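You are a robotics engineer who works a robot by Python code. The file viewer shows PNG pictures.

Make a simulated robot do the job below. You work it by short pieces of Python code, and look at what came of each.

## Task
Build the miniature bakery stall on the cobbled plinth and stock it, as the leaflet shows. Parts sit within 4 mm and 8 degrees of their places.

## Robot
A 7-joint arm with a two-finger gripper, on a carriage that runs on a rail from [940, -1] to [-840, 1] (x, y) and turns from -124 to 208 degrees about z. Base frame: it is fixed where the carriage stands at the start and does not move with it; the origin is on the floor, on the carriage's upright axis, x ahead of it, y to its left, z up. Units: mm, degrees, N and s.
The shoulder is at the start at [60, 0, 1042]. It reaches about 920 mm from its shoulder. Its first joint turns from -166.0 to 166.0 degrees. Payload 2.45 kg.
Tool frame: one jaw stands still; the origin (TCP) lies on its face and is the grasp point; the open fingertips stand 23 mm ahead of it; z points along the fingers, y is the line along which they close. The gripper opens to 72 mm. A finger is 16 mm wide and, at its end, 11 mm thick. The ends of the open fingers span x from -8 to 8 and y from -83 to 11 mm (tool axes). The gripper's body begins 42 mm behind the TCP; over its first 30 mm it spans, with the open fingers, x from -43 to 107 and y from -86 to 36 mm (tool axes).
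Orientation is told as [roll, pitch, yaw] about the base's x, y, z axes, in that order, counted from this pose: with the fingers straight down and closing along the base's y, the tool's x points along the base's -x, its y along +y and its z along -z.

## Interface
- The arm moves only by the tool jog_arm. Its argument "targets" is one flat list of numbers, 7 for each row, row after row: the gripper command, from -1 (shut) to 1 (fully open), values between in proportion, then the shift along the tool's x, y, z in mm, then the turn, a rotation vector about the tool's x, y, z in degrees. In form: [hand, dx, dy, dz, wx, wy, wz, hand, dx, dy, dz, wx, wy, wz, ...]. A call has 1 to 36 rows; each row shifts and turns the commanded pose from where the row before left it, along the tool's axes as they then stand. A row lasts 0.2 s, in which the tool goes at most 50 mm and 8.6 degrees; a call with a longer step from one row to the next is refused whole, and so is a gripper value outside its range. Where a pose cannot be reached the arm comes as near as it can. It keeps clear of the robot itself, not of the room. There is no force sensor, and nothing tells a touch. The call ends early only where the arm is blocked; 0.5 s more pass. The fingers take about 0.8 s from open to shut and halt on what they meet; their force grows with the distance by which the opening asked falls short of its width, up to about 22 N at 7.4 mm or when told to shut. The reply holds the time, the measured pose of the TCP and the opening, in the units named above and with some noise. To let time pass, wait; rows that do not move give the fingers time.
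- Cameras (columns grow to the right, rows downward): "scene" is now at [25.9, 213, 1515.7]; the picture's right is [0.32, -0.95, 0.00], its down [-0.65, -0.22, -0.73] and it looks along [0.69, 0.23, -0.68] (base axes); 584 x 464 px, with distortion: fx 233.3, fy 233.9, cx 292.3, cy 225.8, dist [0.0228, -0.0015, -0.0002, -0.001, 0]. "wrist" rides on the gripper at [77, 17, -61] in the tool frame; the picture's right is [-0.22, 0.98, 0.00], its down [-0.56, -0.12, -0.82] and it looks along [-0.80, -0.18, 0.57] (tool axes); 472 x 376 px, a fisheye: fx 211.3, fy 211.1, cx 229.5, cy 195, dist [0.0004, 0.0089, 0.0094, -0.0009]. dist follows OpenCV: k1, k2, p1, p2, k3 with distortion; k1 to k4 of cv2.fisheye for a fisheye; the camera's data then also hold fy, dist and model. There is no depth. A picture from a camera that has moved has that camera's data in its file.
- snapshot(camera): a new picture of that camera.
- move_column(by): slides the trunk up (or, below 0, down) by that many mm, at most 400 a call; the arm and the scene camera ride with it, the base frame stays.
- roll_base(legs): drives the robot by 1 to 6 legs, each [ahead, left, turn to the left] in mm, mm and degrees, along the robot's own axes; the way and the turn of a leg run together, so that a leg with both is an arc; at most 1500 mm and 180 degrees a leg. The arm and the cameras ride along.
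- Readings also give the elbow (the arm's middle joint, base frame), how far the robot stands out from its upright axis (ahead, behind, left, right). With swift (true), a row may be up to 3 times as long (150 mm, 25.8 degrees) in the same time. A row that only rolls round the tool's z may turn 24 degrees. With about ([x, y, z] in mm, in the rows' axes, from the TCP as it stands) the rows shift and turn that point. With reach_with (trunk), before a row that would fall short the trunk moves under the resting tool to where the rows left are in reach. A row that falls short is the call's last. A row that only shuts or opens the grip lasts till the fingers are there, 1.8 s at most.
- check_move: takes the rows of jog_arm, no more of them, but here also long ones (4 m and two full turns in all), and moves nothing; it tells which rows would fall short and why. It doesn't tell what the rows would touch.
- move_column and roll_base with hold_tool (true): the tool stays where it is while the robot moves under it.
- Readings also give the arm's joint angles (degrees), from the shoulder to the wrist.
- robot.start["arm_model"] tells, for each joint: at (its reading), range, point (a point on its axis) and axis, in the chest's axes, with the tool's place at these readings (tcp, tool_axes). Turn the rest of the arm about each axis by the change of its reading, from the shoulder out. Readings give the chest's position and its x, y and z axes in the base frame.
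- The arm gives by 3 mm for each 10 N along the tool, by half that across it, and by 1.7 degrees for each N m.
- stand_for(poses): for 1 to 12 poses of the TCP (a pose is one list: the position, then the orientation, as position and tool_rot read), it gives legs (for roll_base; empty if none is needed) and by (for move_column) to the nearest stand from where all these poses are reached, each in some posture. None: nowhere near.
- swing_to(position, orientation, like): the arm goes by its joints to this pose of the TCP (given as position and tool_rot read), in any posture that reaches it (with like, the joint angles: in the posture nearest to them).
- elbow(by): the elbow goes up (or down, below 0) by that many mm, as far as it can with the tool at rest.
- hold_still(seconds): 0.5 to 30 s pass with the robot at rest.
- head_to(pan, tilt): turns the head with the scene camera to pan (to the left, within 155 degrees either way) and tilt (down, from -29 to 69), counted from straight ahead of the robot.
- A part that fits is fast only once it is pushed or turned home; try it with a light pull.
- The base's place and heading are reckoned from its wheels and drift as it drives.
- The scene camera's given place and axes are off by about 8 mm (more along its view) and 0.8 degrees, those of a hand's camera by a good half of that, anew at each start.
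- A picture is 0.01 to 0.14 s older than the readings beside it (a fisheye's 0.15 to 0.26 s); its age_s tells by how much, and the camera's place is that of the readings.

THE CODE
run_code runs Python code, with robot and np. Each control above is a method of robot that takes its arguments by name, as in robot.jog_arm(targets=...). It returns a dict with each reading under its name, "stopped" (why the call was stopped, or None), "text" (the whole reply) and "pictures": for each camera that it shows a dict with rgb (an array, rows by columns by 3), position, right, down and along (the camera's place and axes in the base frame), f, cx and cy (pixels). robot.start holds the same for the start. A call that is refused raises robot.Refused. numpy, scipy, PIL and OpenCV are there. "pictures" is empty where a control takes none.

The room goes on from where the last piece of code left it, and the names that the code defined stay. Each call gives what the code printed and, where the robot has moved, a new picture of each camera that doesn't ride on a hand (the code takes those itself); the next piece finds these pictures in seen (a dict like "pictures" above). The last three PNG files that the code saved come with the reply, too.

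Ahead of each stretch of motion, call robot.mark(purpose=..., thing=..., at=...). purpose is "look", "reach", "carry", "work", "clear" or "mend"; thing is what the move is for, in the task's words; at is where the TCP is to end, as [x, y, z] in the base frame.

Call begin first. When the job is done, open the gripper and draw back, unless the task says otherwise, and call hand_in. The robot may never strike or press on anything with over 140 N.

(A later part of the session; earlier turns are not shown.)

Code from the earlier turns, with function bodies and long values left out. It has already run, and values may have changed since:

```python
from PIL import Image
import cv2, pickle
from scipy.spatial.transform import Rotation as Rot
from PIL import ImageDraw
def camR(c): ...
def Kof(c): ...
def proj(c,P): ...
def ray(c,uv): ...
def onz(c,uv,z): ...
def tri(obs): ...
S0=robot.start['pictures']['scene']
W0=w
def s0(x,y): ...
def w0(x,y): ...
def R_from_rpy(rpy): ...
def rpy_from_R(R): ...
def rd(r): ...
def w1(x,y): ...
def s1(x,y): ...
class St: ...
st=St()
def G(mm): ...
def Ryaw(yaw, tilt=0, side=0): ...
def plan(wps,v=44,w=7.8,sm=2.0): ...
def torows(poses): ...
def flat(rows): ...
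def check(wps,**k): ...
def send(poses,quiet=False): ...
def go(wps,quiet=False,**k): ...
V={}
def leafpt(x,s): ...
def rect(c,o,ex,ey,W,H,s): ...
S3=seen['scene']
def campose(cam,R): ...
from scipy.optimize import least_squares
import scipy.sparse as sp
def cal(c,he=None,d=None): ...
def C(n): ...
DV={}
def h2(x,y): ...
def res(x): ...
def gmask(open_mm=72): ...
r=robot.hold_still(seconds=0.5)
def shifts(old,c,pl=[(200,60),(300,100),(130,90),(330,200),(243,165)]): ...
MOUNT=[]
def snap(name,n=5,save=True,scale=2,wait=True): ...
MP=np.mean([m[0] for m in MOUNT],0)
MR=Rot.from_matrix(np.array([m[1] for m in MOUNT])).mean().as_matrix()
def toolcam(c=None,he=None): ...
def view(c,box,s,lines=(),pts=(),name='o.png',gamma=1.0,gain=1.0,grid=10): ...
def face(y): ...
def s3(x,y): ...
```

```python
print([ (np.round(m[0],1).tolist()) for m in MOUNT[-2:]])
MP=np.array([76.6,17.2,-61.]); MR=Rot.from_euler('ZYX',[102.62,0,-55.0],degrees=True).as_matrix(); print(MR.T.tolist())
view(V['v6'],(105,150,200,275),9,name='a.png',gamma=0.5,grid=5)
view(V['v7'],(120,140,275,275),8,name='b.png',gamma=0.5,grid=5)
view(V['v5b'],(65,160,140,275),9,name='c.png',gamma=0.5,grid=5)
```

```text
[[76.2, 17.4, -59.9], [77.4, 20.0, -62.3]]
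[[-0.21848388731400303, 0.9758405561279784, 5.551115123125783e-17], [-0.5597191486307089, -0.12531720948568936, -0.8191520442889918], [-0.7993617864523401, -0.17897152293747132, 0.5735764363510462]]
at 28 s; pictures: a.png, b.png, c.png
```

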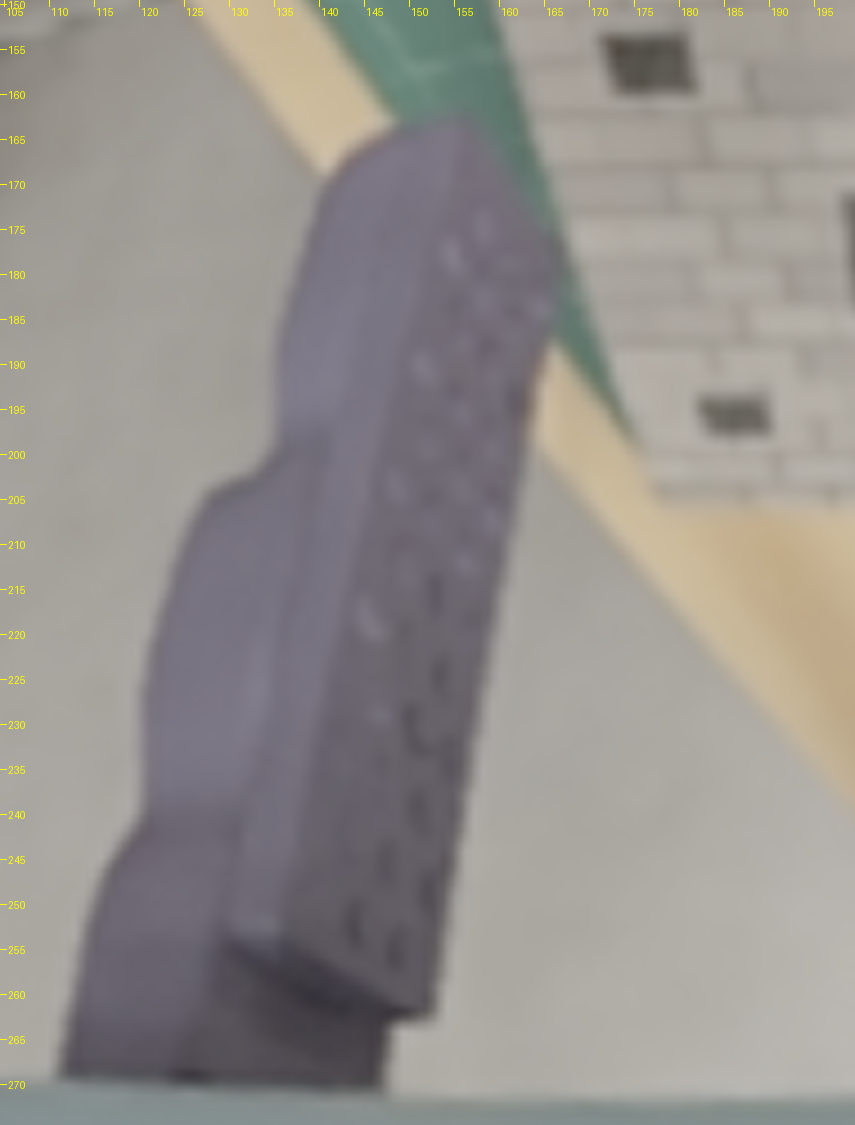

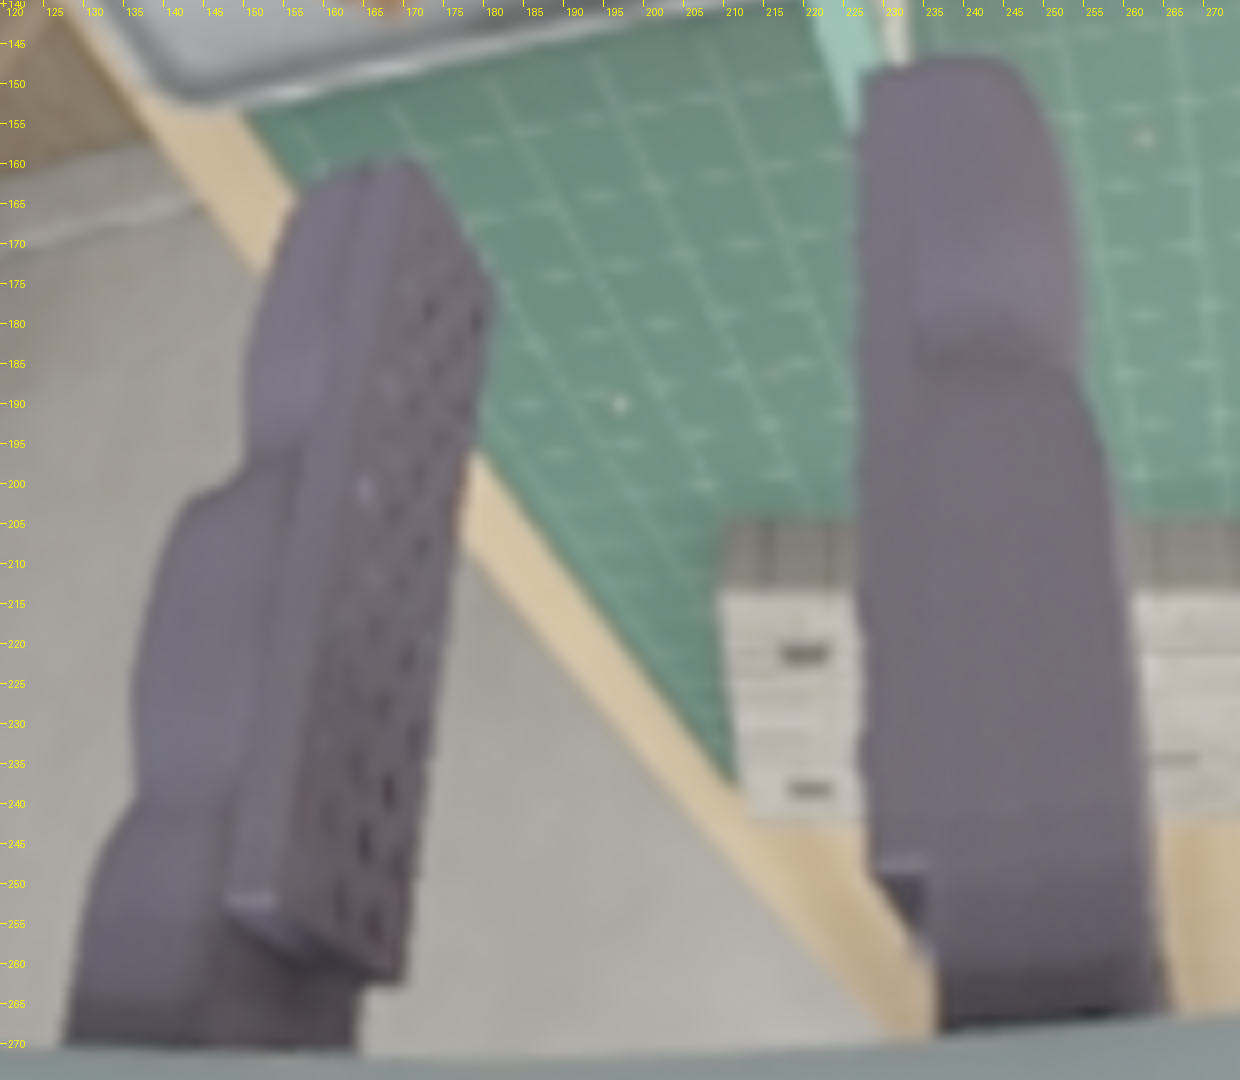

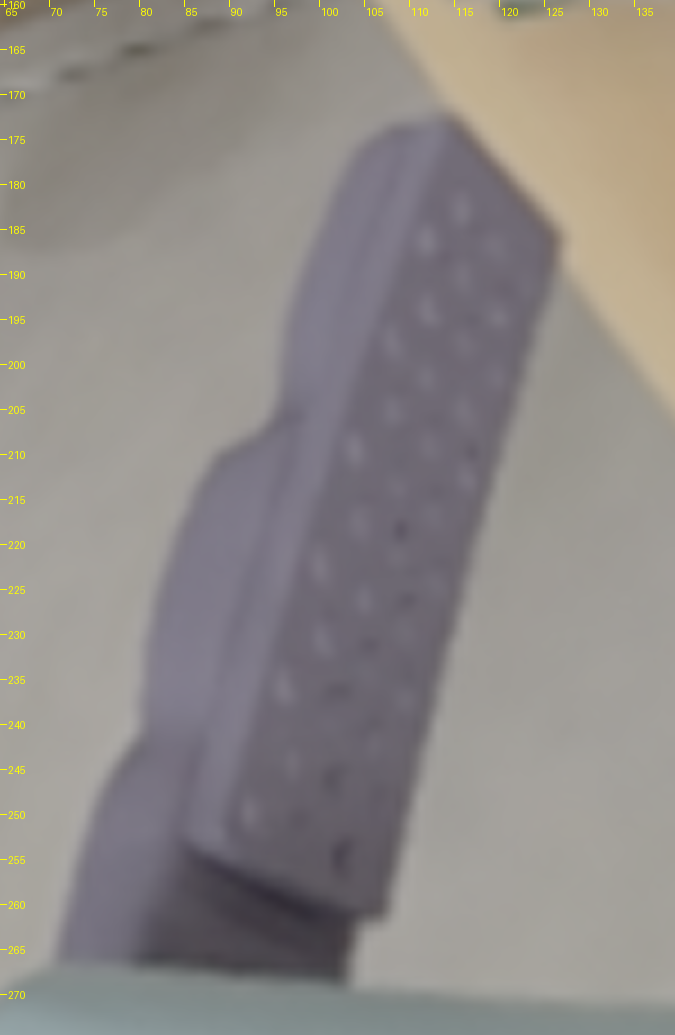

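```python
FING=[(71.9,1,0,(114.5,171.3)),(71.9,-1,0,(127.3,185.7)),(71.9,1,1,(89,254.8)),(71.9,-1,1,(107.2,262.2)),
(39.9,1,0,(156.2,162)),(39.9,-1,0,(167.3,178.3)),(39.9,1,1,(135,254.5)),(39.9,-1,1,(152.6,263)),
(30.1,1,0,(170.8,158.6)),(30.1,-1,0,(181.5,175.5)),(30.1,1,1,(154,253.5)),(30.1,-1,1,(170,263)),
(0,1,0,(227,148.5)),(0,1,1,(227.8,249.3))]
def fingres(he,fp):
    a,zt,zr,b=fp; tc=toolcam(None,he)
    P=np.array([[sx*a,(-w-b) if w>0 else b,zr if k else zt] for w,sx,k,uv in FING])
    return (proj(tc,P)-np.array([f[3] for f in FING])).ravel()
def r_(x): return np.r_[fingres(x[:6],x[6:])/0.6,x[:3]/0.5,x[3:6]/4,(x[6]-8)/.5,(x[7]-23)/.3,x[9]/.4]
s=least_squares(r_,np.r_[np.zeros(6),8,23,-30,0]); print(s.x, np.sqrt(np.diag(np.linalg.inv(s.jac.T@s.jac)))); print(fingres(s.x[:6],s.x[6:]))
HE=s.x[:6].copy(); FP=s.x[6:].copy(); print(toolcam()['position'])
def gmask(w=72,extra=None):
    tc=toolcam(); m=np.full((376,472),255,np.uint8)
    cv2.fillPoly(m,[np.array([(222,143),(250,142),(259,165),(269,235),(271,263),(313,261),(324,376),(44,376),(48,310),(58,263),(222,266)],np.int32)],0)
    B=np.array([[x,y,z] for x in (-10,10) for y in (-w+2,-w-16) for z in (26,0,-45)])
    cv2.fillConvexPoly(m,cv2.convexHull(proj(tc,B).astype(np.int32)),0)
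    if extra is not None:
        cv2.fillConvexPoly(m,cv2.convexHull(proj(tc,extra).astype(np.int32)),0)
    m=m>0; yy,xx=np.mgrid[:376,:472]; m&=np.hypot(xx-229.5,yy-195)<228; m[:2]=0;m[:,:2]=0;m[:,-2:]=0
    return m
for n in V: V[n]['mask']=gmask(V[n]['m']['w'] if V[n]['m'] else 72)
P5={0:(356,229),1:(472,234),2:(278,210),3:(271,145),4:(600,284),5:(649,101),6:(239,265),7:(690,345),8:(795,76),9:(222,314)}
view(V['v5b'],(60,0,420,190),4,name='a.png')
view(V['v6'],(150,115,370,215),6,name='b.png')
```

```text
[ -0.46   0.36   0.54  -0.45  -4.55  -1.55   7.47  22.98 -31.25   0.81] [0.3  0.31 0.18 0.5  0.74 1.11 0.15 0.3  0.6  0.17]
[ 0.07  0.8  -0.27  0.01 -0.24 -1.41 -0.14  0.56  0.05  0.08 -0.03 -0.37  0.54 -0.7   0.16  0.79  0.54  0.17  0.01 -0.15 -0.1  -0.02 -0.08  0.65 -0.13 -0.45
 -0.3   0.17]
[ 80.49  17.61 -58.16]
at 28 s; pictures: a.png, b.png
```

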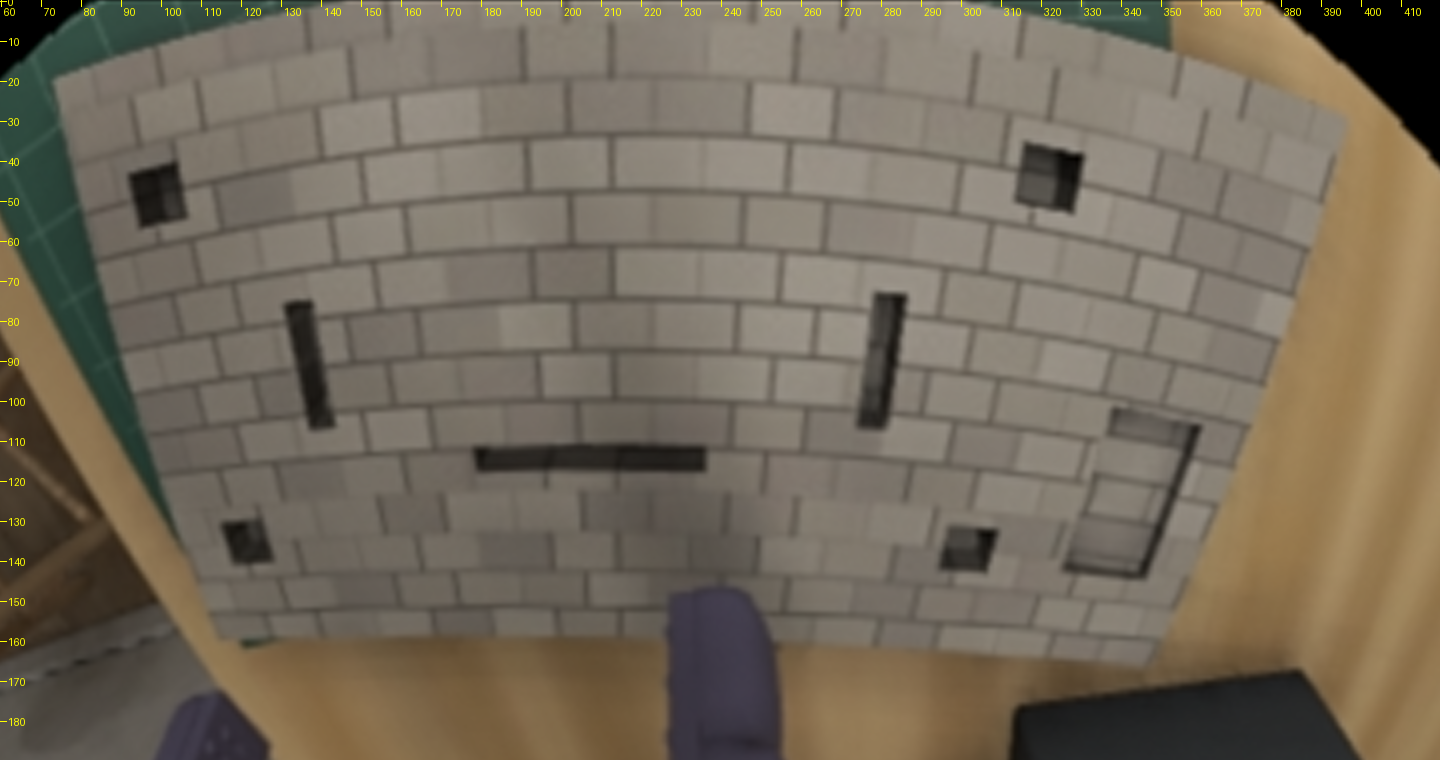

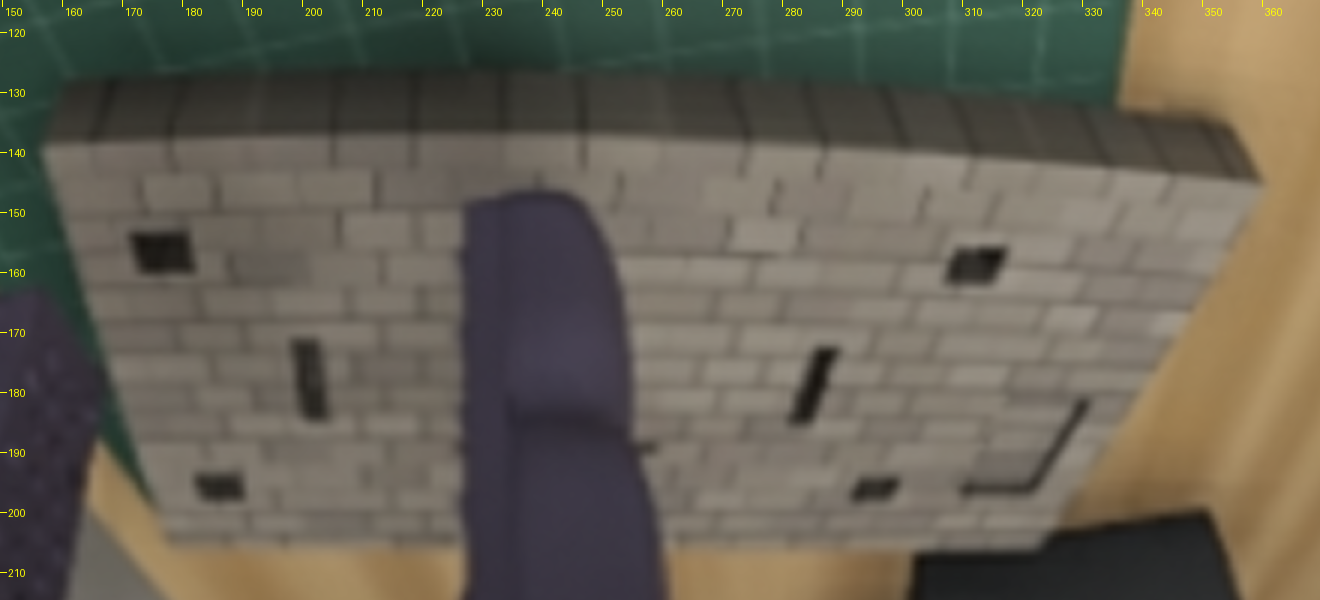

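```python
TR=[]  # tracks: dict(g=group, P=3d, obs={view:uv}, s=sigma)
def addpt(g,obs,s=0.5,P=None):
    if P is None: P=tri([(C(n),uv) for n,uv in obs.items()])[0]
    TR.append(dict(g=g,P=np.array(P,float),obs={n:np.array(uv,float) for n,uv in obs.items()},s=s,auto=False))
PL={'plinth':np.array([868.,0,0]),'mat':np.array([850.,0,0])}
PLC={'plinth':(1070,450),'mat':(900,450)}
def plz(g,xy,pl=None):
    pl=PL[g] if pl is None else pl; xy=np.atleast_2d(xy); return pl[0]+pl[1]*(xy[:,0]-PLC[g][0])/100+pl[2]*(xy[:,1]-PLC[g][1])/100
SIGP,SIGR=0.8,0.08
def BA(verbose=True,usef=True,fixhe=False):
    global HE,FP
    names=sorted({n for t in TR for n in t['obs']}); gs=list(PL); nv=len(names)
    o_v=10; o_g=o_v+6*nv; o_p=o_g+3*len(gs)
    x0=np.r_[HE,FP,np.concatenate([DV.get(n,np.zeros(6)) for n in names]),np.concatenate([PL[g] for g in gs]),np.concatenate([t['P'] for t in TR])]
    idx={n:np.array([i for i,t in enumerate(TR) if n in t['obs']]) for n in names}
    uv={n:np.array([TR[i]['obs'][n] for i in idx[n]]) for n in names}
    sg={n:np.array([TR[i]['s'] for i in idx[n]])[:,None] for n in names}
    gi={g:np.array([i for i,t in enumerate(TR) if t['g']==g],int) for g in gs}
    he0=HE.copy()
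    def rob(r): return r/np.sqrt(np.sqrt(1+(r/1.5)**2))
    def f(x,parts=False):
        P=x[o_p:].reshape(-1,3); out=[]; raw={}
        for k,n in enumerate(names):
            d=x[o_v+6*k:o_v+6*k+6]; e=proj(cal(V[n],x[:6],d),P[idx[n]])-uv[n]; raw[n]=e
            out.append(rob(e/sg[n]).ravel())
            out.append(d/(np.r_[[3]*3,[15]*3] if V[n].get('stale') else np.r_[[SIGR]*3,[SIGP]*3]))
        for k,g in enumerate(gs):
            pl=x[o_g+3*k:o_g+3*k+3]; out.append((P[gi[g],2]-plz(g,P[gi[g],:2],pl))/0.05); out.append(pl[1:]/0.15)
        out.append(fingres(x[:6],x[6:10])/(0.7 if usef else 1e3)); out.append(np.r_[x[:3]/0.5,x[3:6]/4,(x[6]-8)/.5,(x[7]-23)/.5,(x[8]+31)/5,x[9]/.6])
        out.append((x[:6]-he0)*(1e3 if fixhe else 0))
        return raw if parts else np.concatenate(out)
    # Gauss-Newton, points perturbed together
    x=x0.copy(); npnt=len(TR)
    rowpt=[]
    for n in names: rowpt+=list(np.repeat(idx[n],2))+[-1]*6
    for g in gs: rowpt+=list(gi[g])+[-1]*2
    lam=1e-6
    for it in range(25):
        r=f(x); rp=np.r_[rowpt,[-1]*(len(r)-len(rowpt))].astype(int); ok=np.where(rp>=0)[0]
        Jg=np.zeros((len(r),o_p))
        for j in range(o_p):
            y=x.copy(); y[j]+=1e-4; Jg[:,j]=(f(y)-r)/1e-4
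        rr,cc,vv=[],[],[]
        for a in range(3):
            y=x.copy(); y[o_p+a::3]+=1e-4; dd=(f(y)-r)/1e-4; rr+=list(ok); cc+=list(3*rp[ok]+a); vv+=list(dd[ok])
        J=sp.hstack([sp.csr_matrix(Jg),sp.csr_matrix((vv,(rr,cc)),shape=(len(r),3*npnt))]).tocsc()
        H=(J.T@J+lam*sp.eye(J.shape[1])).tocsc(); lu=sp.linalg.splu(H); dx=-lu.solve(J.T@r)
        a=1.
        while a>0.01 and np.sum(f(x+a*dx)**2)>r@r: a/=2
        x=x+a*dx
        if np.abs(a*dx[:o_p]).max()<3e-3: break
    HE=x[:6].copy(); FP=x[6:10].copy()
    for k,n in enumerate(names): DV[n]=x[o_v+6*k:o_v+6*k+6].copy()
    for k,g in enumerate(gs): PL[g]=x[o_g+3*k:o_g+3*k+3].copy()
    for i,t in enumerate(TR): t['P']=x[o_p+3*i:o_p+3*i+3].copy()
    if verbose:
        E=np.zeros((J.shape[1],6)); E[:6]=np.eye(6); sd=np.sqrt(np.diag(lu.solve(E)[:6]))
        print('it',it,'HE',HE,'sd',sd,'FP',FP,'cam',toolcam()['position']); print(PL)
        raw=f(x,True)
        for n in names: print(n,len(idx[n]),'med px %.2f'%np.median(np.linalg.norm(raw[n],axis=1)),DV[n])
import scipy.sparse.linalg
def sample(c,P,shape,blur=0):
    uv=proj(c,P).astype(np.float32).reshape(shape+(2,)); g=c['rgb'].mean(2).astype(np.float32)
    im=cv2.remap(g,uv[...,0],uv[...,1],cv2.INTER_CUBIC); m=cv2.remap(c['mask'].astype(np.uint8),uv[...,0],uv[...,1],cv2.INTER_NEAREST)>0
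    return im,m,uv
def automatch(g,cands,names,half=14,search=3,s=2,mincc=0.8,maxmm=2.2):
    global TR
    TR=[t for t in TR if not(t['auto'] and t['g']==g)]
    cs={n:C(n) for n in names}; N=int((half+search)*s); ax=np.arange(-N,N+1)/s; X,Y=np.meshgrid(ax,ax); k=int(search*s); cnt=0
    for xy in cands:
        XY=np.c_[X.ravel()+xy[0],Y.ravel()+xy[1]]; P=np.c_[XY,plz(g,XY)]; ims={}
        for n,c in cs.items():
            if not inview(c,P[len(P)//2]): continue
            im,m,uv=sample(c,P,X.shape)
            if not m[k:-k,k:-k].all() or occl(n,g,xy): continue
            Jm=np.c_[uv[N,N+1]-uv[N,N-1],uv[N+1,N]-uv[N-1,N]]*s/2; res=1/np.linalg.svd(Jm)[1].min()
            if res<maxmm: ims[n]=(im,res)
        if len(ims)<2: continue
        ref=min(ims,key=lambda n:ims[n][1]); P0=P[len(P)//2]; obs={ref:proj(cs[ref],P0)[0]}
        for n in ims:
            if n==ref: continue
            sg=max(ims[n][1],ims[ref][1])*s*0.6
            a=cv2.GaussianBlur(ims[ref][0],(0,0),sg); b=cv2.GaussianBlur(ims[n][0],(0,0),sg*0.7)
            a=a-cv2.GaussianBlur(a,(0,0),6*s); b=b-cv2.GaussianBlur(b,(0,0),6*s)
            cc=cv2.matchTemplate(b,a[k:-k,k:-k],cv2.TM_CCOEFF_NORMED); j,i=np.unravel_index(cc.argmax(),cc.shape)
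            if cc[j,i]<mincc or min(i,j)==0 or max(i,j)==2*k: continue
            q=cc[j-1:j+2,i-1:i+2]; gr=np.array([q[1,2]-q[1,0],q[2,1]-q[0,1]])/2; hxy=(q[2,2]+q[0,0]-q[0,2]-q[2,0])/4
            Hs=np.array([[q[1,2]+q[1,0]-2*q[1,1],hxy],[hxy,q[2,1]+q[0,1]-2*q[1,1]]])
            if np.linalg.eigvalsh(-Hs).min()<0.004: continue
            d=(np.array([i-k,j-k])-np.linalg.solve(Hs,gr))/s; xy2=np.array(xy)+d
            obs[n]=proj(cs[n],np.r_[xy2,plz(g,xy2)])[0]
        if len(obs)>=2: TR.append(dict(g=g,P=P0,obs=obs,s=0.3,auto=True)); cnt+=1
    print(g,'tracks',cnt)
def inview(c,P):
    u,v=proj(c,P)[0]; return 0<u<472 and 0<v<376
def occl(n,g,xy): return False
def z4(x,y): return (60+(x+.5)/4-.5,(y+.5)/4-.5)
def z6(x,y): return (150+(x+.5)/6-.5,115+(y+.5)/6-.5)
TR=[]
for a,b,c3,c4 in [((158,195),(162,252),None,None),((1049,177),(976,265),(580,360),(694,238)),((247,541),(220,487),None,(243,113)),((969,549),(875,489),(401,342),(547,363)),((310,365),(310,380),(526.5,23),(355,61)),((882,361),(813,385),None,(579,256)),((54,79),(42,148),None,None),((1347,119),(1263,184),(607,458),(797,298)),((215,638),(167,545),None,(186,146)),((1150,665),(1040,549),(350,434),(581,466))]:
    o={'v5b':z4(*a),'v6':z6(*b)}; P=tri([(C(n),uv) for n,uv in o.items()]); print(P)
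    if c3: o['v3']=h2(*c3)
    if c4: o['v4']=h2(*c4)
    addpt('plinth',o,0.5,P[0])
addpt('plinth',{'v5b':z4(474,460),'v3':h2(455,99),'v4':h2(381,162)}); addpt('plinth',{'v5b':z4(706,459),'v3':h2(447,215),'v4':h2(476,240)})
del PL['mat']
BA()
```

```text
(array([987.15, 355.62, 870.19]), [[-0.4, 0.2], [0.2, -0.2]])
(array([1028.84,  526.54,  871.4 ]), [[-0.9, -0.0], [0.5, 0.1]])
(array([1072.94,  334.09,  869.94]), [[-0.2, 0.1], [0.1, -0.1]])
(array([1114.74,  506.09,  870.92]), [[-0.8, -0.0], [0.4, 0.0]])
(array([1036.57,  372.03,  869.59]), [[-0.3, 0.2], [0.2, -0.1]])
(array([1065.15,  489.17,  870.47]), [[-1.0, 0.1], [0.6, -0.0]])
(array([952.75, 344.27, 870.78]), [[-0.4, 0.3], [0.3, -0.2]])
(array([1014.66,  595.38,  870.43]), [[-1.3, -0.3], [0.7, 0.3]])
(array([1097.95,  306.6 ,  869.59]), [[0.2, -0.2], [-0.1, 0.1]])
(array([1157.43,  559.36,  873.52]), [[-0.4, -0.1], [0.2, 0.1]])
it 6 HE [-0.43  0.53  0.46 -0.68 -4.47 -2.12] sd [0.22 0.26 0.17 0.44 0.67 1.13] FP [  7.53  22.96 -31.48   0.88] cam [ 80.95  17.47 -58.55]
{'plinth': array([871.28,   0.01,   0.  ])}
v3 7 med px 0.19 [-0.44 -0.63  0.17 -3.55  3.88  2.89]
v4 10 med px 0.25 [-0.1  -0.57  0.4  -0.74 -0.7   0.47]
v5b 12 med px 0.19 [-0.    0.   -0.   -0.01 -0.36 -0.38]
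v6 10 med px 0.20 [ 0.01 -0.    0.01  0.02  0.36  0.37]
at 28 s; pictures: none, as the robot has not moved
```

```python
cor=[t['P'] for t in TR[6:10]]; print(np.array(cor))
PC=np.mean(cor,0); eu=(cor[1]-cor[0]+cor[3]-cor[2]); eu[2]=0; eu/=np.linalg.norm(eu); ev=np.array([-eu[1],eu[0],0]); print(PC,np.degrees(np.arctan2(eu[1],eu[0])))
PCAND=[(PC+eu*a+ev*b)[:2] for a in np.arange(-112,113,16) for b in np.arange(-60,61,15)]
for i in range(2):
    automatch('plinth',PCAND,['v3','v4','v5b','v6']); BA(verbose=i==1)
ims=[rect(C(n),[790,580,851],[1,0,0],[0,-1,0],230,290,2) for n in ('v0','v3','v6','v7')]
Image.fromarray(np.hstack(ims)).save('a.png')
```

```text
[[ 952.84  344.59  871.26]
 [1013.73  595.59  871.27]
 [1095.86  309.05  871.28]
 [1159.4   561.54  871.29]]
[1055.46  452.69  871.28] 76.11863840004
plinth tracks 120
plinth tracks 118
it 5 HE [-0.53  0.64  0.44 -0.85 -4.66 -2.33] sd [0.16 0.23 0.17 0.41 0.57 1.09] FP [  7.56  22.96 -31.52   0.89] cam [ 81.26  17.37 -58.52]
{'plinth': array([871.55,  -0.01,  -0.  ])}
v3 81 med px 0.06 [-0.18 -0.59  0.22 -3.21  3.3   2.11]
v4 107 med px 0.05 [-0.17 -0.11  0.46  0.78  0.09 -0.28]
v5b 120 med px 0.06 [ 0.04 -0.02 -0.05 -0.01 -0.29 -0.34]
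v6 34 med px 0.14 [-0.04  0.01  0.05  0.02  0.29  0.34]
at 28 s; pictures: a.png
```

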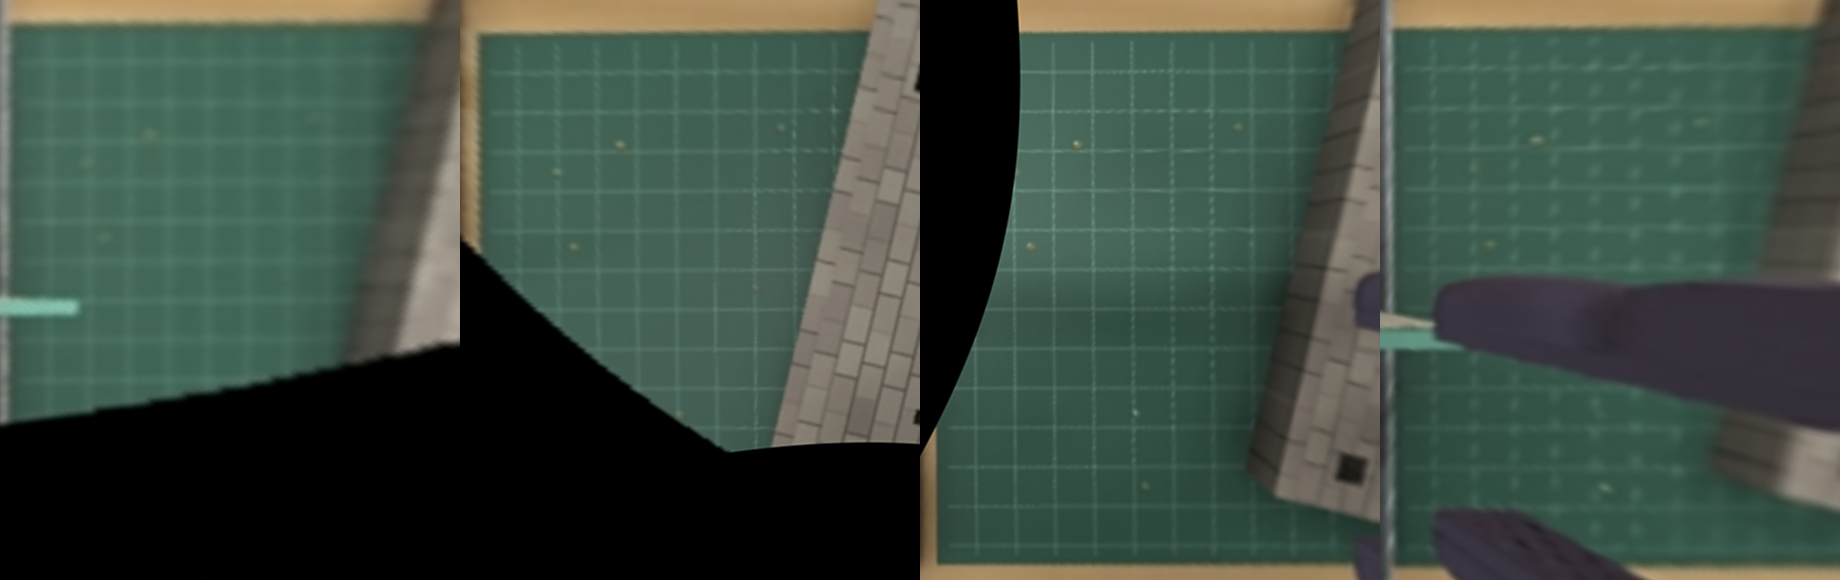

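```python
PL['mat']=np.array([851.,0,0])
MCAND=[(x,y) for x in np.arange(828,960,20) for y in np.arange(325,550,20) if (np.array([x,y,0])-PC)@ev>75+38]
automatch('mat',MCAND,['v0','v3','v6','v7'],half=20,search=7,mincc=0.6,maxmm=3.5); BA(False)
automatch('mat',MCAND,['v0','v3','v6','v7'],half=20,search=3,mincc=0.6,maxmm=3.5); BA()
view(C('v7'),(130,0,270,165),7,name='a.png')
```

```text
mat tracks 39
mat tracks 40
it 2 HE [-0.28  0.45  0.51 -0.46 -4.06 -2.54] sd [0.1  0.14 0.1  0.26 0.48 0.93] FP [  7.53  22.98 -31.75   0.95] cam [ 81.01  17.71 -59.13]
{'plinth': array([871.56,  -0.1 ,  -0.03]), 'mat': array([849.82,   0.02,   0.05])}
v0 23 med px 0.06 [-0.03 -0.02 -0.02  0.02 -0.38  0.23]
v3 116 med px 0.05 [ 0.08 -0.31  0.19 -2.64  2.77  1.78]
v4 107 med px 0.05 [ 0.05 -0.07  0.43  0.83 -0.43 -0.52]
v5b 120 med px 0.06 [ 0.05 -0.05 -0.07 -0.02 -0.37 -0.48]
v6 66 med px 0.06 [-0.02 -0.01  0.05 -0.2   0.66  0.95]
v7 30 med px 0.07 [-0.02  0.04  0.03  0.21  0.1  -0.7 ]
at 28 s; pictures: a.png
```

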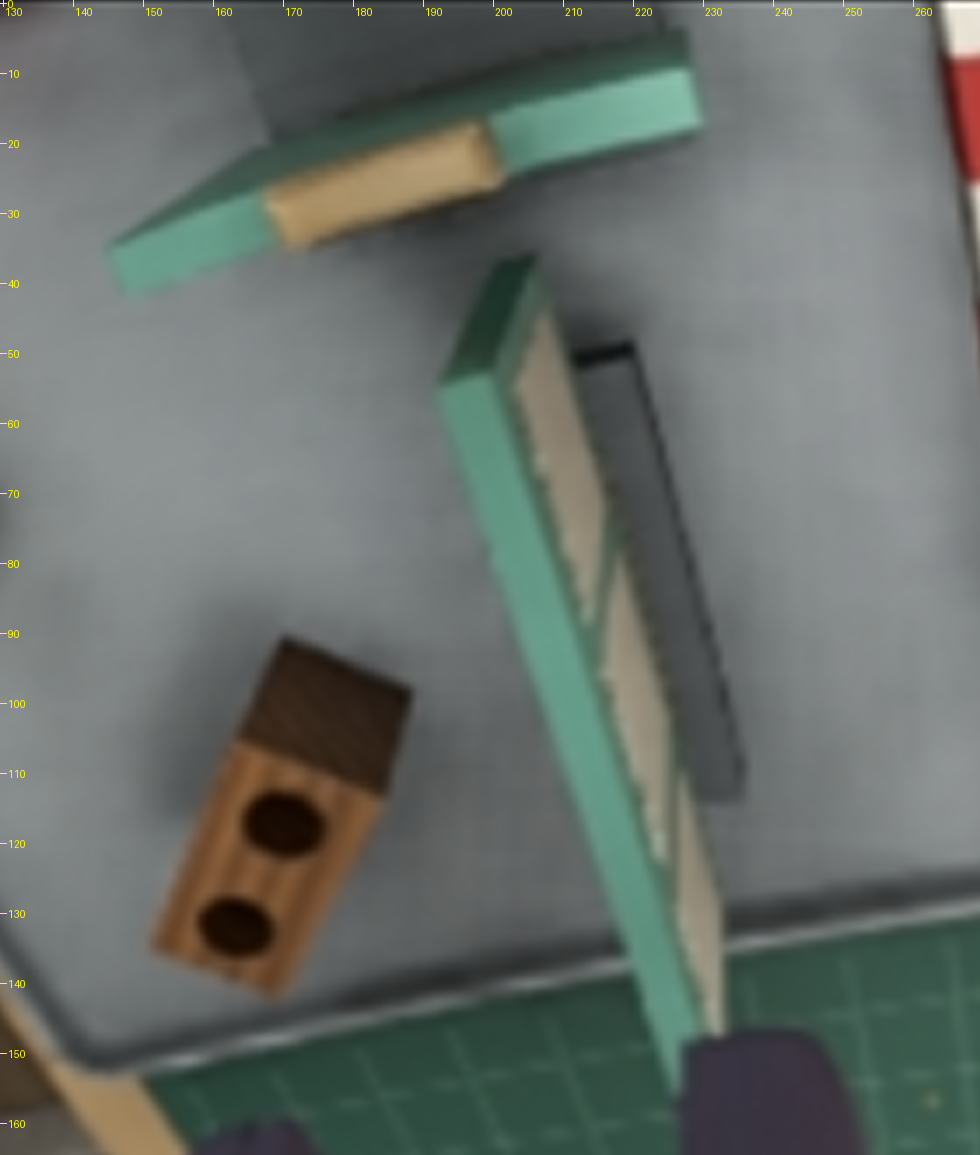

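```python
from scipy.ndimage import map_coordinates, gaussian_filter1d
def Rz(a): return Rot.from_euler('z',a,degrees=True).as_matrix()
def T4(p,R=np.eye(3)):
    M=np.eye(4); M[:3,:3]=R; M[:3,3]=p; return M
def ap(M,P): P=np.array(P,float); return P@M[:3,:3].T+M[:3,3]
class Geo:
    def __init__(s): s.seg=[]; s.box=[]
    def addbox(s,M,lo,hi,edges=True,skip='',occ=True):
        lo=np.array(lo,float);hi=np.array(hi,float)
        if occ: s.box.append((M,lo,hi))
        if not edges: return s
        for a in range(3):
            b,c=(a+1)%3,(a+2)%3
            for i in (0,1):
                for j in (0,1):
                    A=lo.copy();B=lo.copy();B[a]=hi[a]
                    A[b]=B[b]=(lo,hi)[i][b];A[c]=B[c]=(lo,hi)[j][c]
                    if 'b' in skip and a!=2 and A[2]==lo[2]: continue
                    if 't' in skip and a!=2 and A[2]==hi[2]: continue
                    if 'v' in skip and a==2: continue
                    s.seg.append((ap(M,A),ap(M,B),[M[:3,b]*(2*i-1),M[:3,c]*(2*j-1)]))
        return s
    def addpoly(s,M,pts,n=None,close=True):
        P=ap(M,pts); k=len(P)
        for i in range(k if close else k-1): s.seg.append((P[i],P[(i+1)%k],None if n is None else [M[:3,:3]@np.array(n,float)]))
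        return s
    def addrect(s,M,cx,cy,lx,ly,z=0): return s.addpoly(M,[[cx-lx/2,cy-ly/2,z],[cx+lx/2,cy-ly/2,z],[cx+lx/2,cy+ly/2,z],[cx-lx/2,cy+ly/2,z]],[0,0,1])
    def addcirc(s,M,cx,cy,r,z=0,n=12):
        a=np.arange(n)*2*np.pi/n; r=r*2/(1+np.cos(np.pi/n)); return s.addpoly(M,np.c_[cx+r*np.cos(a),cy+r*np.sin(a),np.full(n,z)],[0,0,1])
def hidden(P,cp,boxes,eps=0.25):
    h=np.zeros(len(P),bool)
    for M,lo,hi in boxes:
        o=(P-M[:3,3])@M[:3,:3]; e=(cp-M[:3,3])@M[:3,:3]; d=e-o; d[np.abs(d)<1e-9]=1e-9
        t1=(lo+eps-o)/d; t2=(hi-eps-o)/d; tn=np.minimum(t1,t2).max(1); tf=np.maximum(t1,t2).min(1)
        h|=(tf>np.maximum(tn,0))&(tn<1)
    return h
def samples(g,c,step=2.0,margin=1.2,usemask=True):
    I=[];Tt=[]; cp=np.array(c['position'])
    for i,(A,B,ns) in enumerate(g.seg):
        if ns is not None and max(n@(cp-(A+B)/2)/np.linalg.norm(cp-(A+B)/2) for n in ns)<0.03: continue
        uv=proj(c,np.array([A,B])); L=np.linalg.norm(uv[1]-uv[0])
        if L<1: continue
        n=max(int((L-2*margin)/step)+1,1); t=np.array([.5]) if n==1 else np.linspace(margin/L,1-margin/L,n)
        I+=[i]*n; Tt+=list(t)
    I=np.array(I,int);Tt=np.array(Tt)
    if len(I)==0: return I,Tt
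    P=segpts(g,I,Tt); uv=proj(c,P); H,W=c['rgb'].shape[:2]
    ok=~hidden(P,cp,g.box)&(uv[:,0]>1)&(uv[:,0]<W-2)&(uv[:,1]>1)&(uv[:,1]<H-2)
    if usemask and 'mask' in c: ok&=c['mask'][np.clip(np.round(uv[:,1]).astype(int),0,H-1),np.clip(np.round(uv[:,0]).astype(int),0,W-1)]
    return I[ok],Tt[ok]
def segpts(g,I,Tt):
    A=np.array([s[0] for s in g.seg]);B=np.array([s[1] for s in g.seg]); return A[I]+(B[I]-A[I])*Tt[:,None]
def findedges(g,c,sr,mingrad=4):
    I,Tt=samples(g,c)
    if len(I)==0: return I,Tt,np.zeros((0,2)),np.zeros((0,2)),np.zeros(0)
    uv=proj(c,segpts(g,I,Tt)); t=proj(c,segpts(g,I,Tt+1e-3))-uv; t/=np.linalg.norm(t,axis=1)[:,None]; n=np.c_[-t[:,1],t[:,0]]
    h=0.2; ss=np.arange(-sr-1.4,sr+1.41,h); prof=0
    if 'spl' not in c:
        from scipy.ndimage import spline_filter
        c['spl']=[spline_filter(c['rgb'][...,k].astype(float),3) for k in range(3)]
    for o in (-.7,0,.7):
        q=uv[:,None]+n[:,None]*ss[None,:,None]+t[:,None]*o
        prof=prof+np.stack([map_coordinates(c['spl'][k],[q[...,1],q[...,0]],order=3,prefilter=False,mode='nearest') for k in range(3)],-1)/3
    gr=np.linalg.norm(gaussian_filter1d(prof,2,axis=1,order=1)/h,axis=2)/1.73
    ism=np.zeros_like(gr,bool); ism[:,1:-1]=(gr[:,1:-1]>=gr[:,:-2])&(gr[:,1:-1]>gr[:,2:]); ism&=(np.abs(ss)<=sr)[None]
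    sc=np.where(ism,np.sqrt(gr)*np.exp(-0.5*(ss/sr*1.2)**2),0); j=np.clip(sc.argmax(1),1,len(ss)-2); k=np.arange(len(j))
    a,b,d=gr[k,j-1],gr[k,j],gr[k,j+1]; off=ss[j]+h*0.5*(a-d)/np.minimum(a-2*b+d,-1e-9)
    ok=(sc[k,j]>0)&(b>mingrad)
    return I[ok],Tt[ok],(uv+n*off[:,None])[ok],n[ok],np.minimum(b[ok]/15,1)
def efit(model,x0,sig,cams,srs=(3,2,1.2,1.0),verbose=True,names=None):
    # model(x,k) -> Geo for camera k ; sig: prior sigmas (0 = fixed)
    x0=np.array(x0,float); sig=np.array(sig,float); fr=sig>0; x=x0.copy()
    for sr in srs:
        E=[findedges(model(x,k),c,sr) for k,c in enumerate(cams)]
        def f(y,raw=False):
            z=x0.copy(); z[fr]=y; out=[]
            for k,(c,(I,Tt,q,n,w)) in enumerate(zip(cams,E)):
                if len(I): 
                    e=((proj(c,segpts(model(z,k),I,Tt))-q)*n).sum(1); s_=0.25*max(sr,1)
                    out.append(e if raw else w*e/s_/np.sqrt(np.sqrt(1+(e/s_)**4))*0.6)
                elif raw: out.append(np.zeros(0))
            return out if raw else np.r_[np.concatenate(out),(y-x0[fr])/sig[fr]]
        s=least_squares(f,x[fr],method='trf',diff_step=None,x_scale=1.0,max_nfev=15); x[fr]=s.x
    sd=np.zeros(len(x)); sd[fr]=np.sqrt(np.diag(np.linalg.inv(s.jac.T@s.jac)))
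    if verbose:
        print(' '.join('%s=%.2f(%.2f)'%((names.split()[i] if names else i),x[i],sd[i]) for i in range(len(x)) if fr[i]))
        print('  n,med px:',[(len(e),round(float(np.median(np.abs(e))),2) if len(e) else None) for e in f(s.x,True)])
    return x
def show(g,c,name='o.png',s=None,pad=14,box=None,size=900,**k):
    I,Tt=samples(g,c,step=0.7,margin=0,usemask=False); uv=proj(c,segpts(g,I,Tt))
    if box is None: box=(max(uv[:,0].min()-pad,0),max(uv[:,1].min()-pad,0),uv[:,0].max()+pad,uv[:,1].max()+pad)
    box=[int(v) for v in box]
    if s is None: s=int(np.clip(size/max(box[2]-box[0],box[3]-box[1]),2,12))
    im=view(c,box,s,name=None,**k); d=ImageDraw.Draw(im)
    for u,v in uv: d.point(((u-box[0]+.5)*s-.5,(v-box[1]+.5)*s-.5),fill=(0,255,255)); d.point(((u-box[0]+.5)*s+.5,(v-box[1]+.5)*s-.5),fill=(0,255,255))
    if name: im.save(name)
    return im
def row(ims,name='o.png'):
    W=sum(i.width for i in ims)+4*len(ims); H=max(i.height for i in ims); o=Image.new('RGB',(W,H)); x=0
    for i in ims: o.paste(i,(x,0)); x+=i.width+4
    o.save(name)
# plinth frame: origin at the stall centre on the top, X to the right seen from the front (base +y), Y to the back
ZP=float(plz('plinth',[1055,430])[0])
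Q=onz(C('v5b'),[z4(158,195),z4(1049,177),z4(247,541),z4(969,549),z4(310,365),z4(882,361),z4(590,459),z4(1132,492)],ZP)
O=Q[:4].mean(0); Mp=T4(O,Rz(76.1)); print(O); print(ap(np.linalg.inv(Mp),Q))
Image.fromarray(np.hstack([rect(C(n),ap(Mp,[-115,85,0]),Mp[:3,0],-Mp[:3,1],285,170,3) for n in ('v5b','v4')])).save('a.png')
```

```text
[1050.    431.72  871.58]
[[-87.97  43.68   0.  ]
 [ 87.77  44.2    0.  ]
 [-88.12 -43.92   0.  ]
 [ 88.32 -43.97   0.  ]
 [-60.1    0.17   0.  ]
 [ 60.     0.26   0.  ]
 [ -0.05 -25.68   0.  ]
 [125.83 -23.     0.  ]]
at 28 s; pictures: a.png
```

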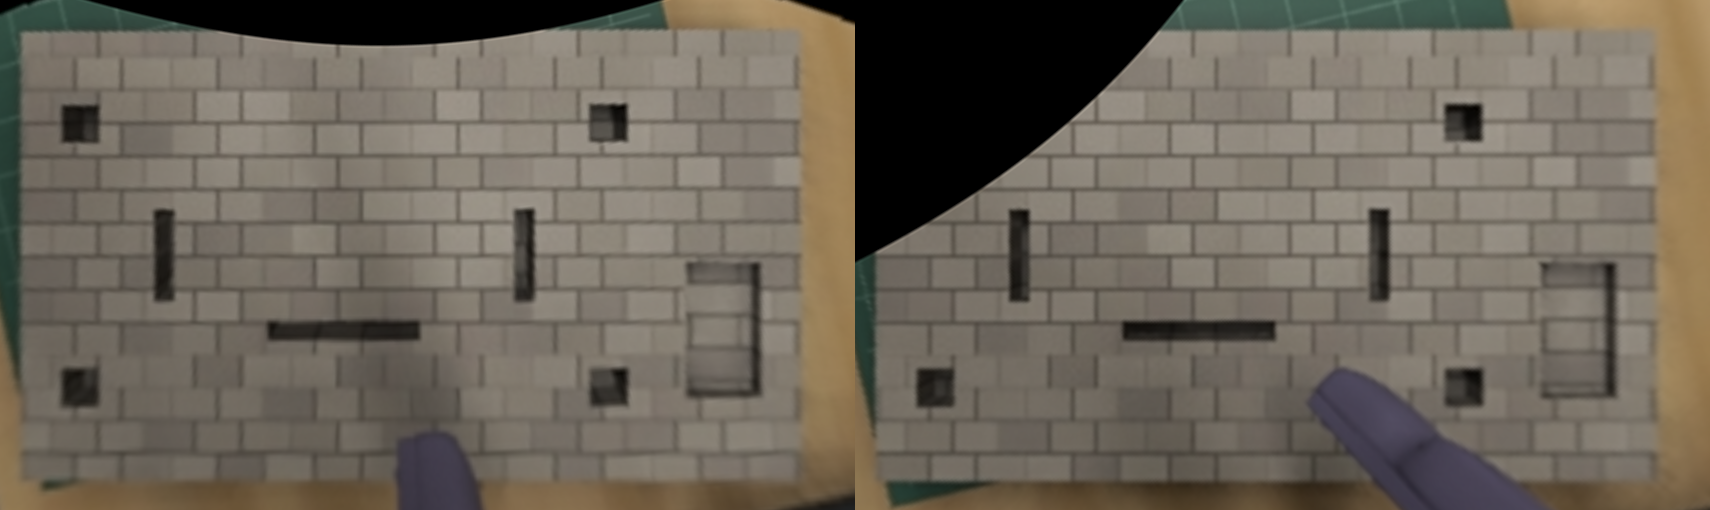

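```python
def plinth_model(x,k=0):
    ox,oy,a,px,py,hs,sx,sy,sw,sl,fx,fy,fl,fw,bx,by,bw,bl=x
    M=T4([ox,oy,ZP],Rz(a)); g=Geo()
    for i in (-1,1):
        for j in (-1,1): g.addrect(M,i*px,j*py,hs,hs)
        g.addrect(M,i*sx,sy,sw,sl)
    g.addrect(M,fx,fy,fl,fw); g.addrect(M,bx,by,bw,bl); return g
xp=efit(plinth_model,[O[0],O[1],76.1,88,44,12.5,60,0,6.6,30.5,0,-25.3,50.5,6.6,126.5,-25,25,45],[2]*18,[C('v5b'),C('v4'),C('v3')],srs=(1.5,1,1),names='ox oy a px py hs sx sy sw sl fx fy fl fw bx by bw bl')
def z7(x,y): return (130+(x+.5)/7-.5,(y+.5)/7-.5)
print(tri([(C('v7'),z7(465,377)),(C('v0'),(111.5,19.5))]))
def fpanel(x,k=0):
    M=T4(x[:3],Rz(x[3])); L,t,H=x[4:7]
    return Geo().addbox(M,[-L/2,-t/2,-H],[L/2,t/2,0])
print(onz(C('v7'),[z7(438,384),z7(493,371),z7(676,1090)],930), onz(C('v0'),[(63.5,48),(113,19)],930))
row([view(C('v0'),(50,0,180,60),7,name=None)],'b.png')
```

```text
ox=1050.18(0.05) oy=431.47(0.03) a=76.19(0.03) px=88.04(0.05) py=44.05(0.05) hs=12.56(0.07) sx=59.98(0.03) sy=0.06(0.08) sw=6.66(0.06) sl=30.72(0.13) fx=-0.16(0.09) fy=-25.05(0.06) fl=50.76(0.18) fw=6.58(0.06) bx=126.25(0.07) by=-25.15(0.11) bw=24.91(0.12) bl=45.18(0.17)
  n,med px: [(295, 0.09), (282, 0.06), (198, 0.13)]
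(array([656.65, 425.5 , 929.96]), [[-1.5, 1.8], [0.9, 0.4]])
[[655.68 424.2  930.  ]
 [655.87 429.44 930.  ]
 [752.6  423.92 930.  ]] [[762.58 424.18 930.  ]
 [655.09 424.66 930.  ]]
at 28 s; pictures: b.png
```

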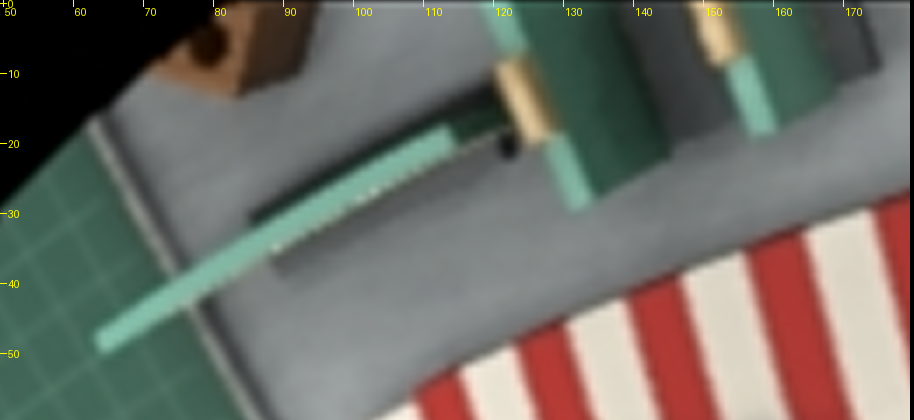

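```python
MPL=T4([xp[0],xp[1],ZP],Rz(xp[2]))
_snap=snap
def snap(name,held=None,**k):
    c=_snap(name,**k); c['mask']=gmask(c['m']['w'],held); return c
go([([710,437,968],Ryaw(0,0),26)])
snap('v8',save=False)
xf=efit(fpanel,[710,426,925,0,112,6,60],[5,5,8,2,5,0.5,8],[C('v7'),C('v8'),C('v0')],srs=(5,3,2,1.2,1),names='x y z a L t H')
row([show(fpanel(xf),C(n),None) for n in ('v7','v8')])
```

```text
t 29.2 at [710.7 436.5 967.9] [0.1, -0.2, -0.1] err [ 0.7 -0.5 -0.1] [ 0.1 -0.2 -0.1] w 26.1 q [-26.3  25.  -38.7 128.5  17.   40.1  48.1]
x=709.43(0.75) y=425.29(0.16) z=923.29(0.74) a=-0.04(0.10) L=109.44(1.42) t=6.42(0.09) H=45.82(0.88)
  n,med px: [(122, 0.15), (67, 0.21), (64, 0.17)]
at 30 s; pictures: scene, o.png
```

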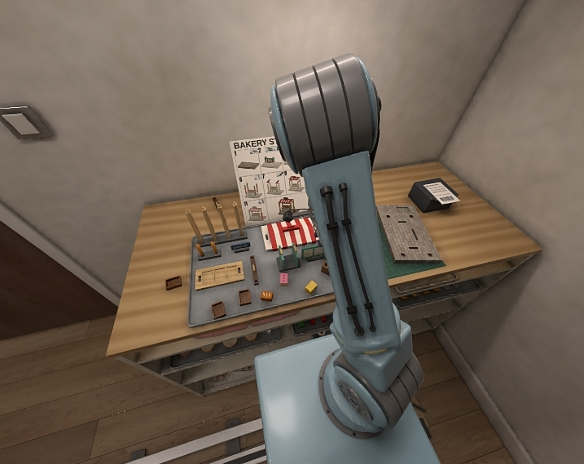

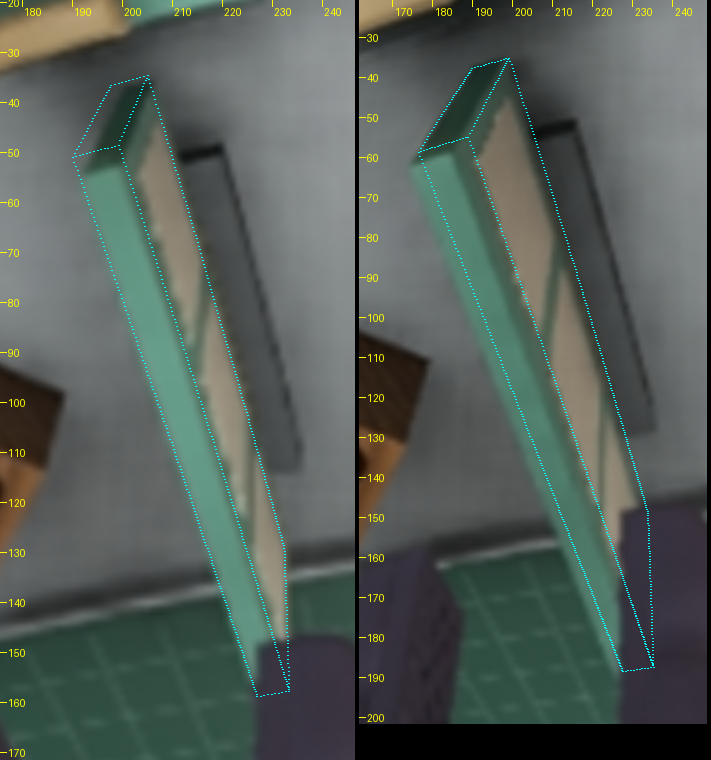

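```python
view(C('v8'),(90,0,250,200),6,name='a.png',gamma=0.8)
```

```text
at 30 s; pictures: a.png
```

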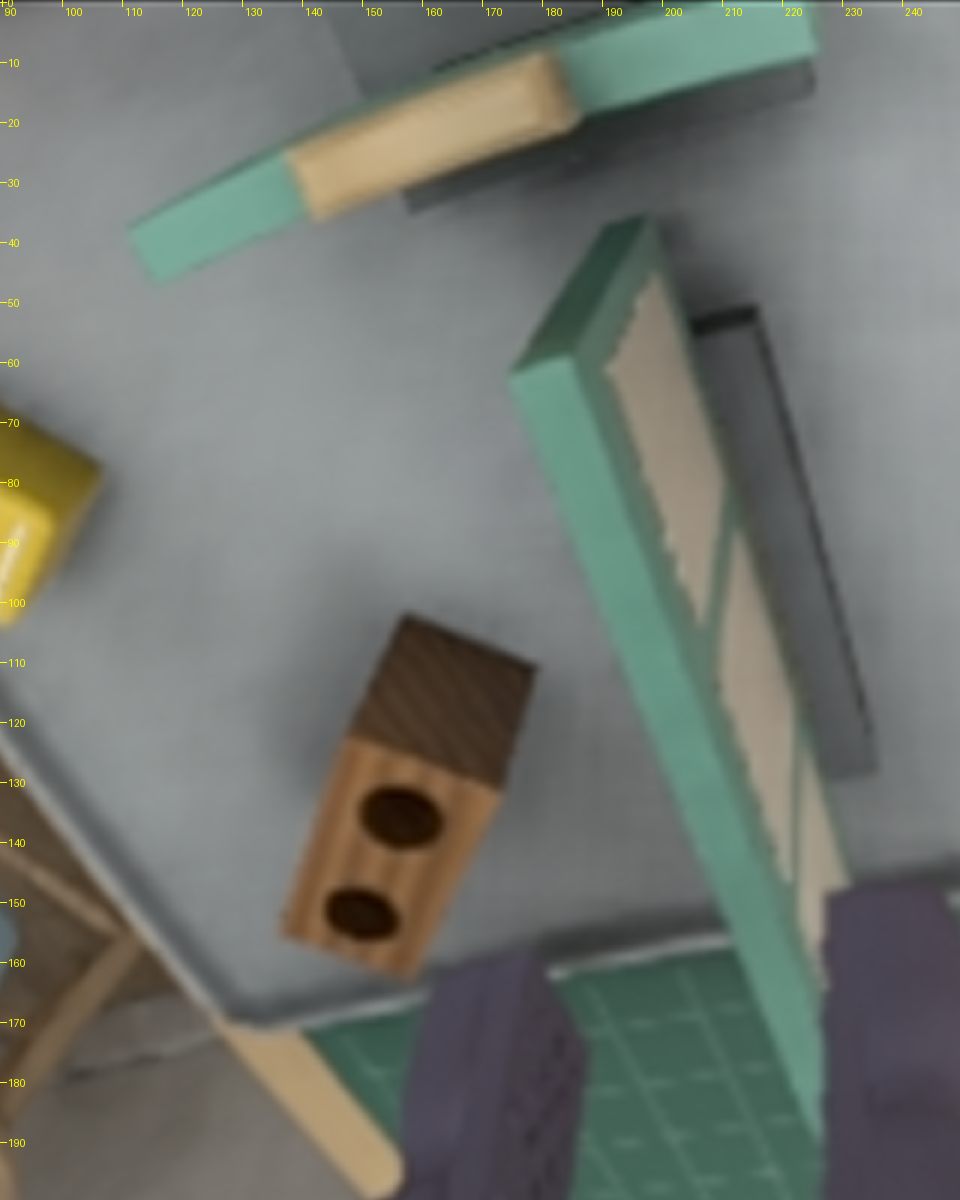

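```python
def zz(x0,y0,s): return lambda x,y:(x0+(x+.5)/s-.5,y0+(y+.5)/s-.5)
z8=zz(90,0,6)
for n,a,b in [('top-',(437,385),(508,372)),('top+',(493,371),(571,354)),('bot+',(538,254),(651,212)),('bot-',(497,263),(607,225)),('bask hole1',(285,825),(402,818)),('hole2',(236,928),(363,914)),('bask bot',(285,635),(406,610)),('bask bot2',(413,690),(541,666)),('side top',(104,249),(126,231)),('side top2',(126,297),(157,286)),('side top3',(704,125),(819,48))]:
    print(n,tri([(C('v7'),z7(*a)),(C('v8'),z8(*b))]))
```

```text
top- (array([650.96, 427.34, 944.64]), [[-0.5, -1.4], [0.8, 2.0]])
top+ (array([649.67, 433.06, 949.8 ]), [[-0.6, -1.5], [0.9, 2.2]])
bot+ (array([645.42, 436.69, 930.17]), [[0.1, -0.7], [-0.2, 1.0]])
bot- (array([647.6 , 430.99, 918.07]), [[0.0, -0.6], [-0.0, 0.8]])
bask hole1 (array([720.51, 372.86, 892.22]), [[-1.0, -0.8], [1.3, 0.9]])
hole2 (array([738.59, 355.58, 888.42]), [[-1.0, -0.7], [1.2, 0.8]])
bask bot (array([703.06, 374.19, 864.31]), [[-0.8, -0.9], [1.0, 1.1]])
bask bot2 (array([722.72, 386.92, 856.29]), [[-0.8, -0.5], [0.9, 0.6]])
side top (array([631.53, 401.65, 934.69]), [[0.0, -0.6], [0.0, 0.8]])
side top2 (array([636.6 , 401.33, 933.75]), [[-0.0, -0.6], [0.1, 0.9]])
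side top3 (array([632.86, 452.74, 966.63]), [[-2.0, 0.7], [3.5, -1.2]])
at 30 s; pictures: none, as the robot has not moved
```

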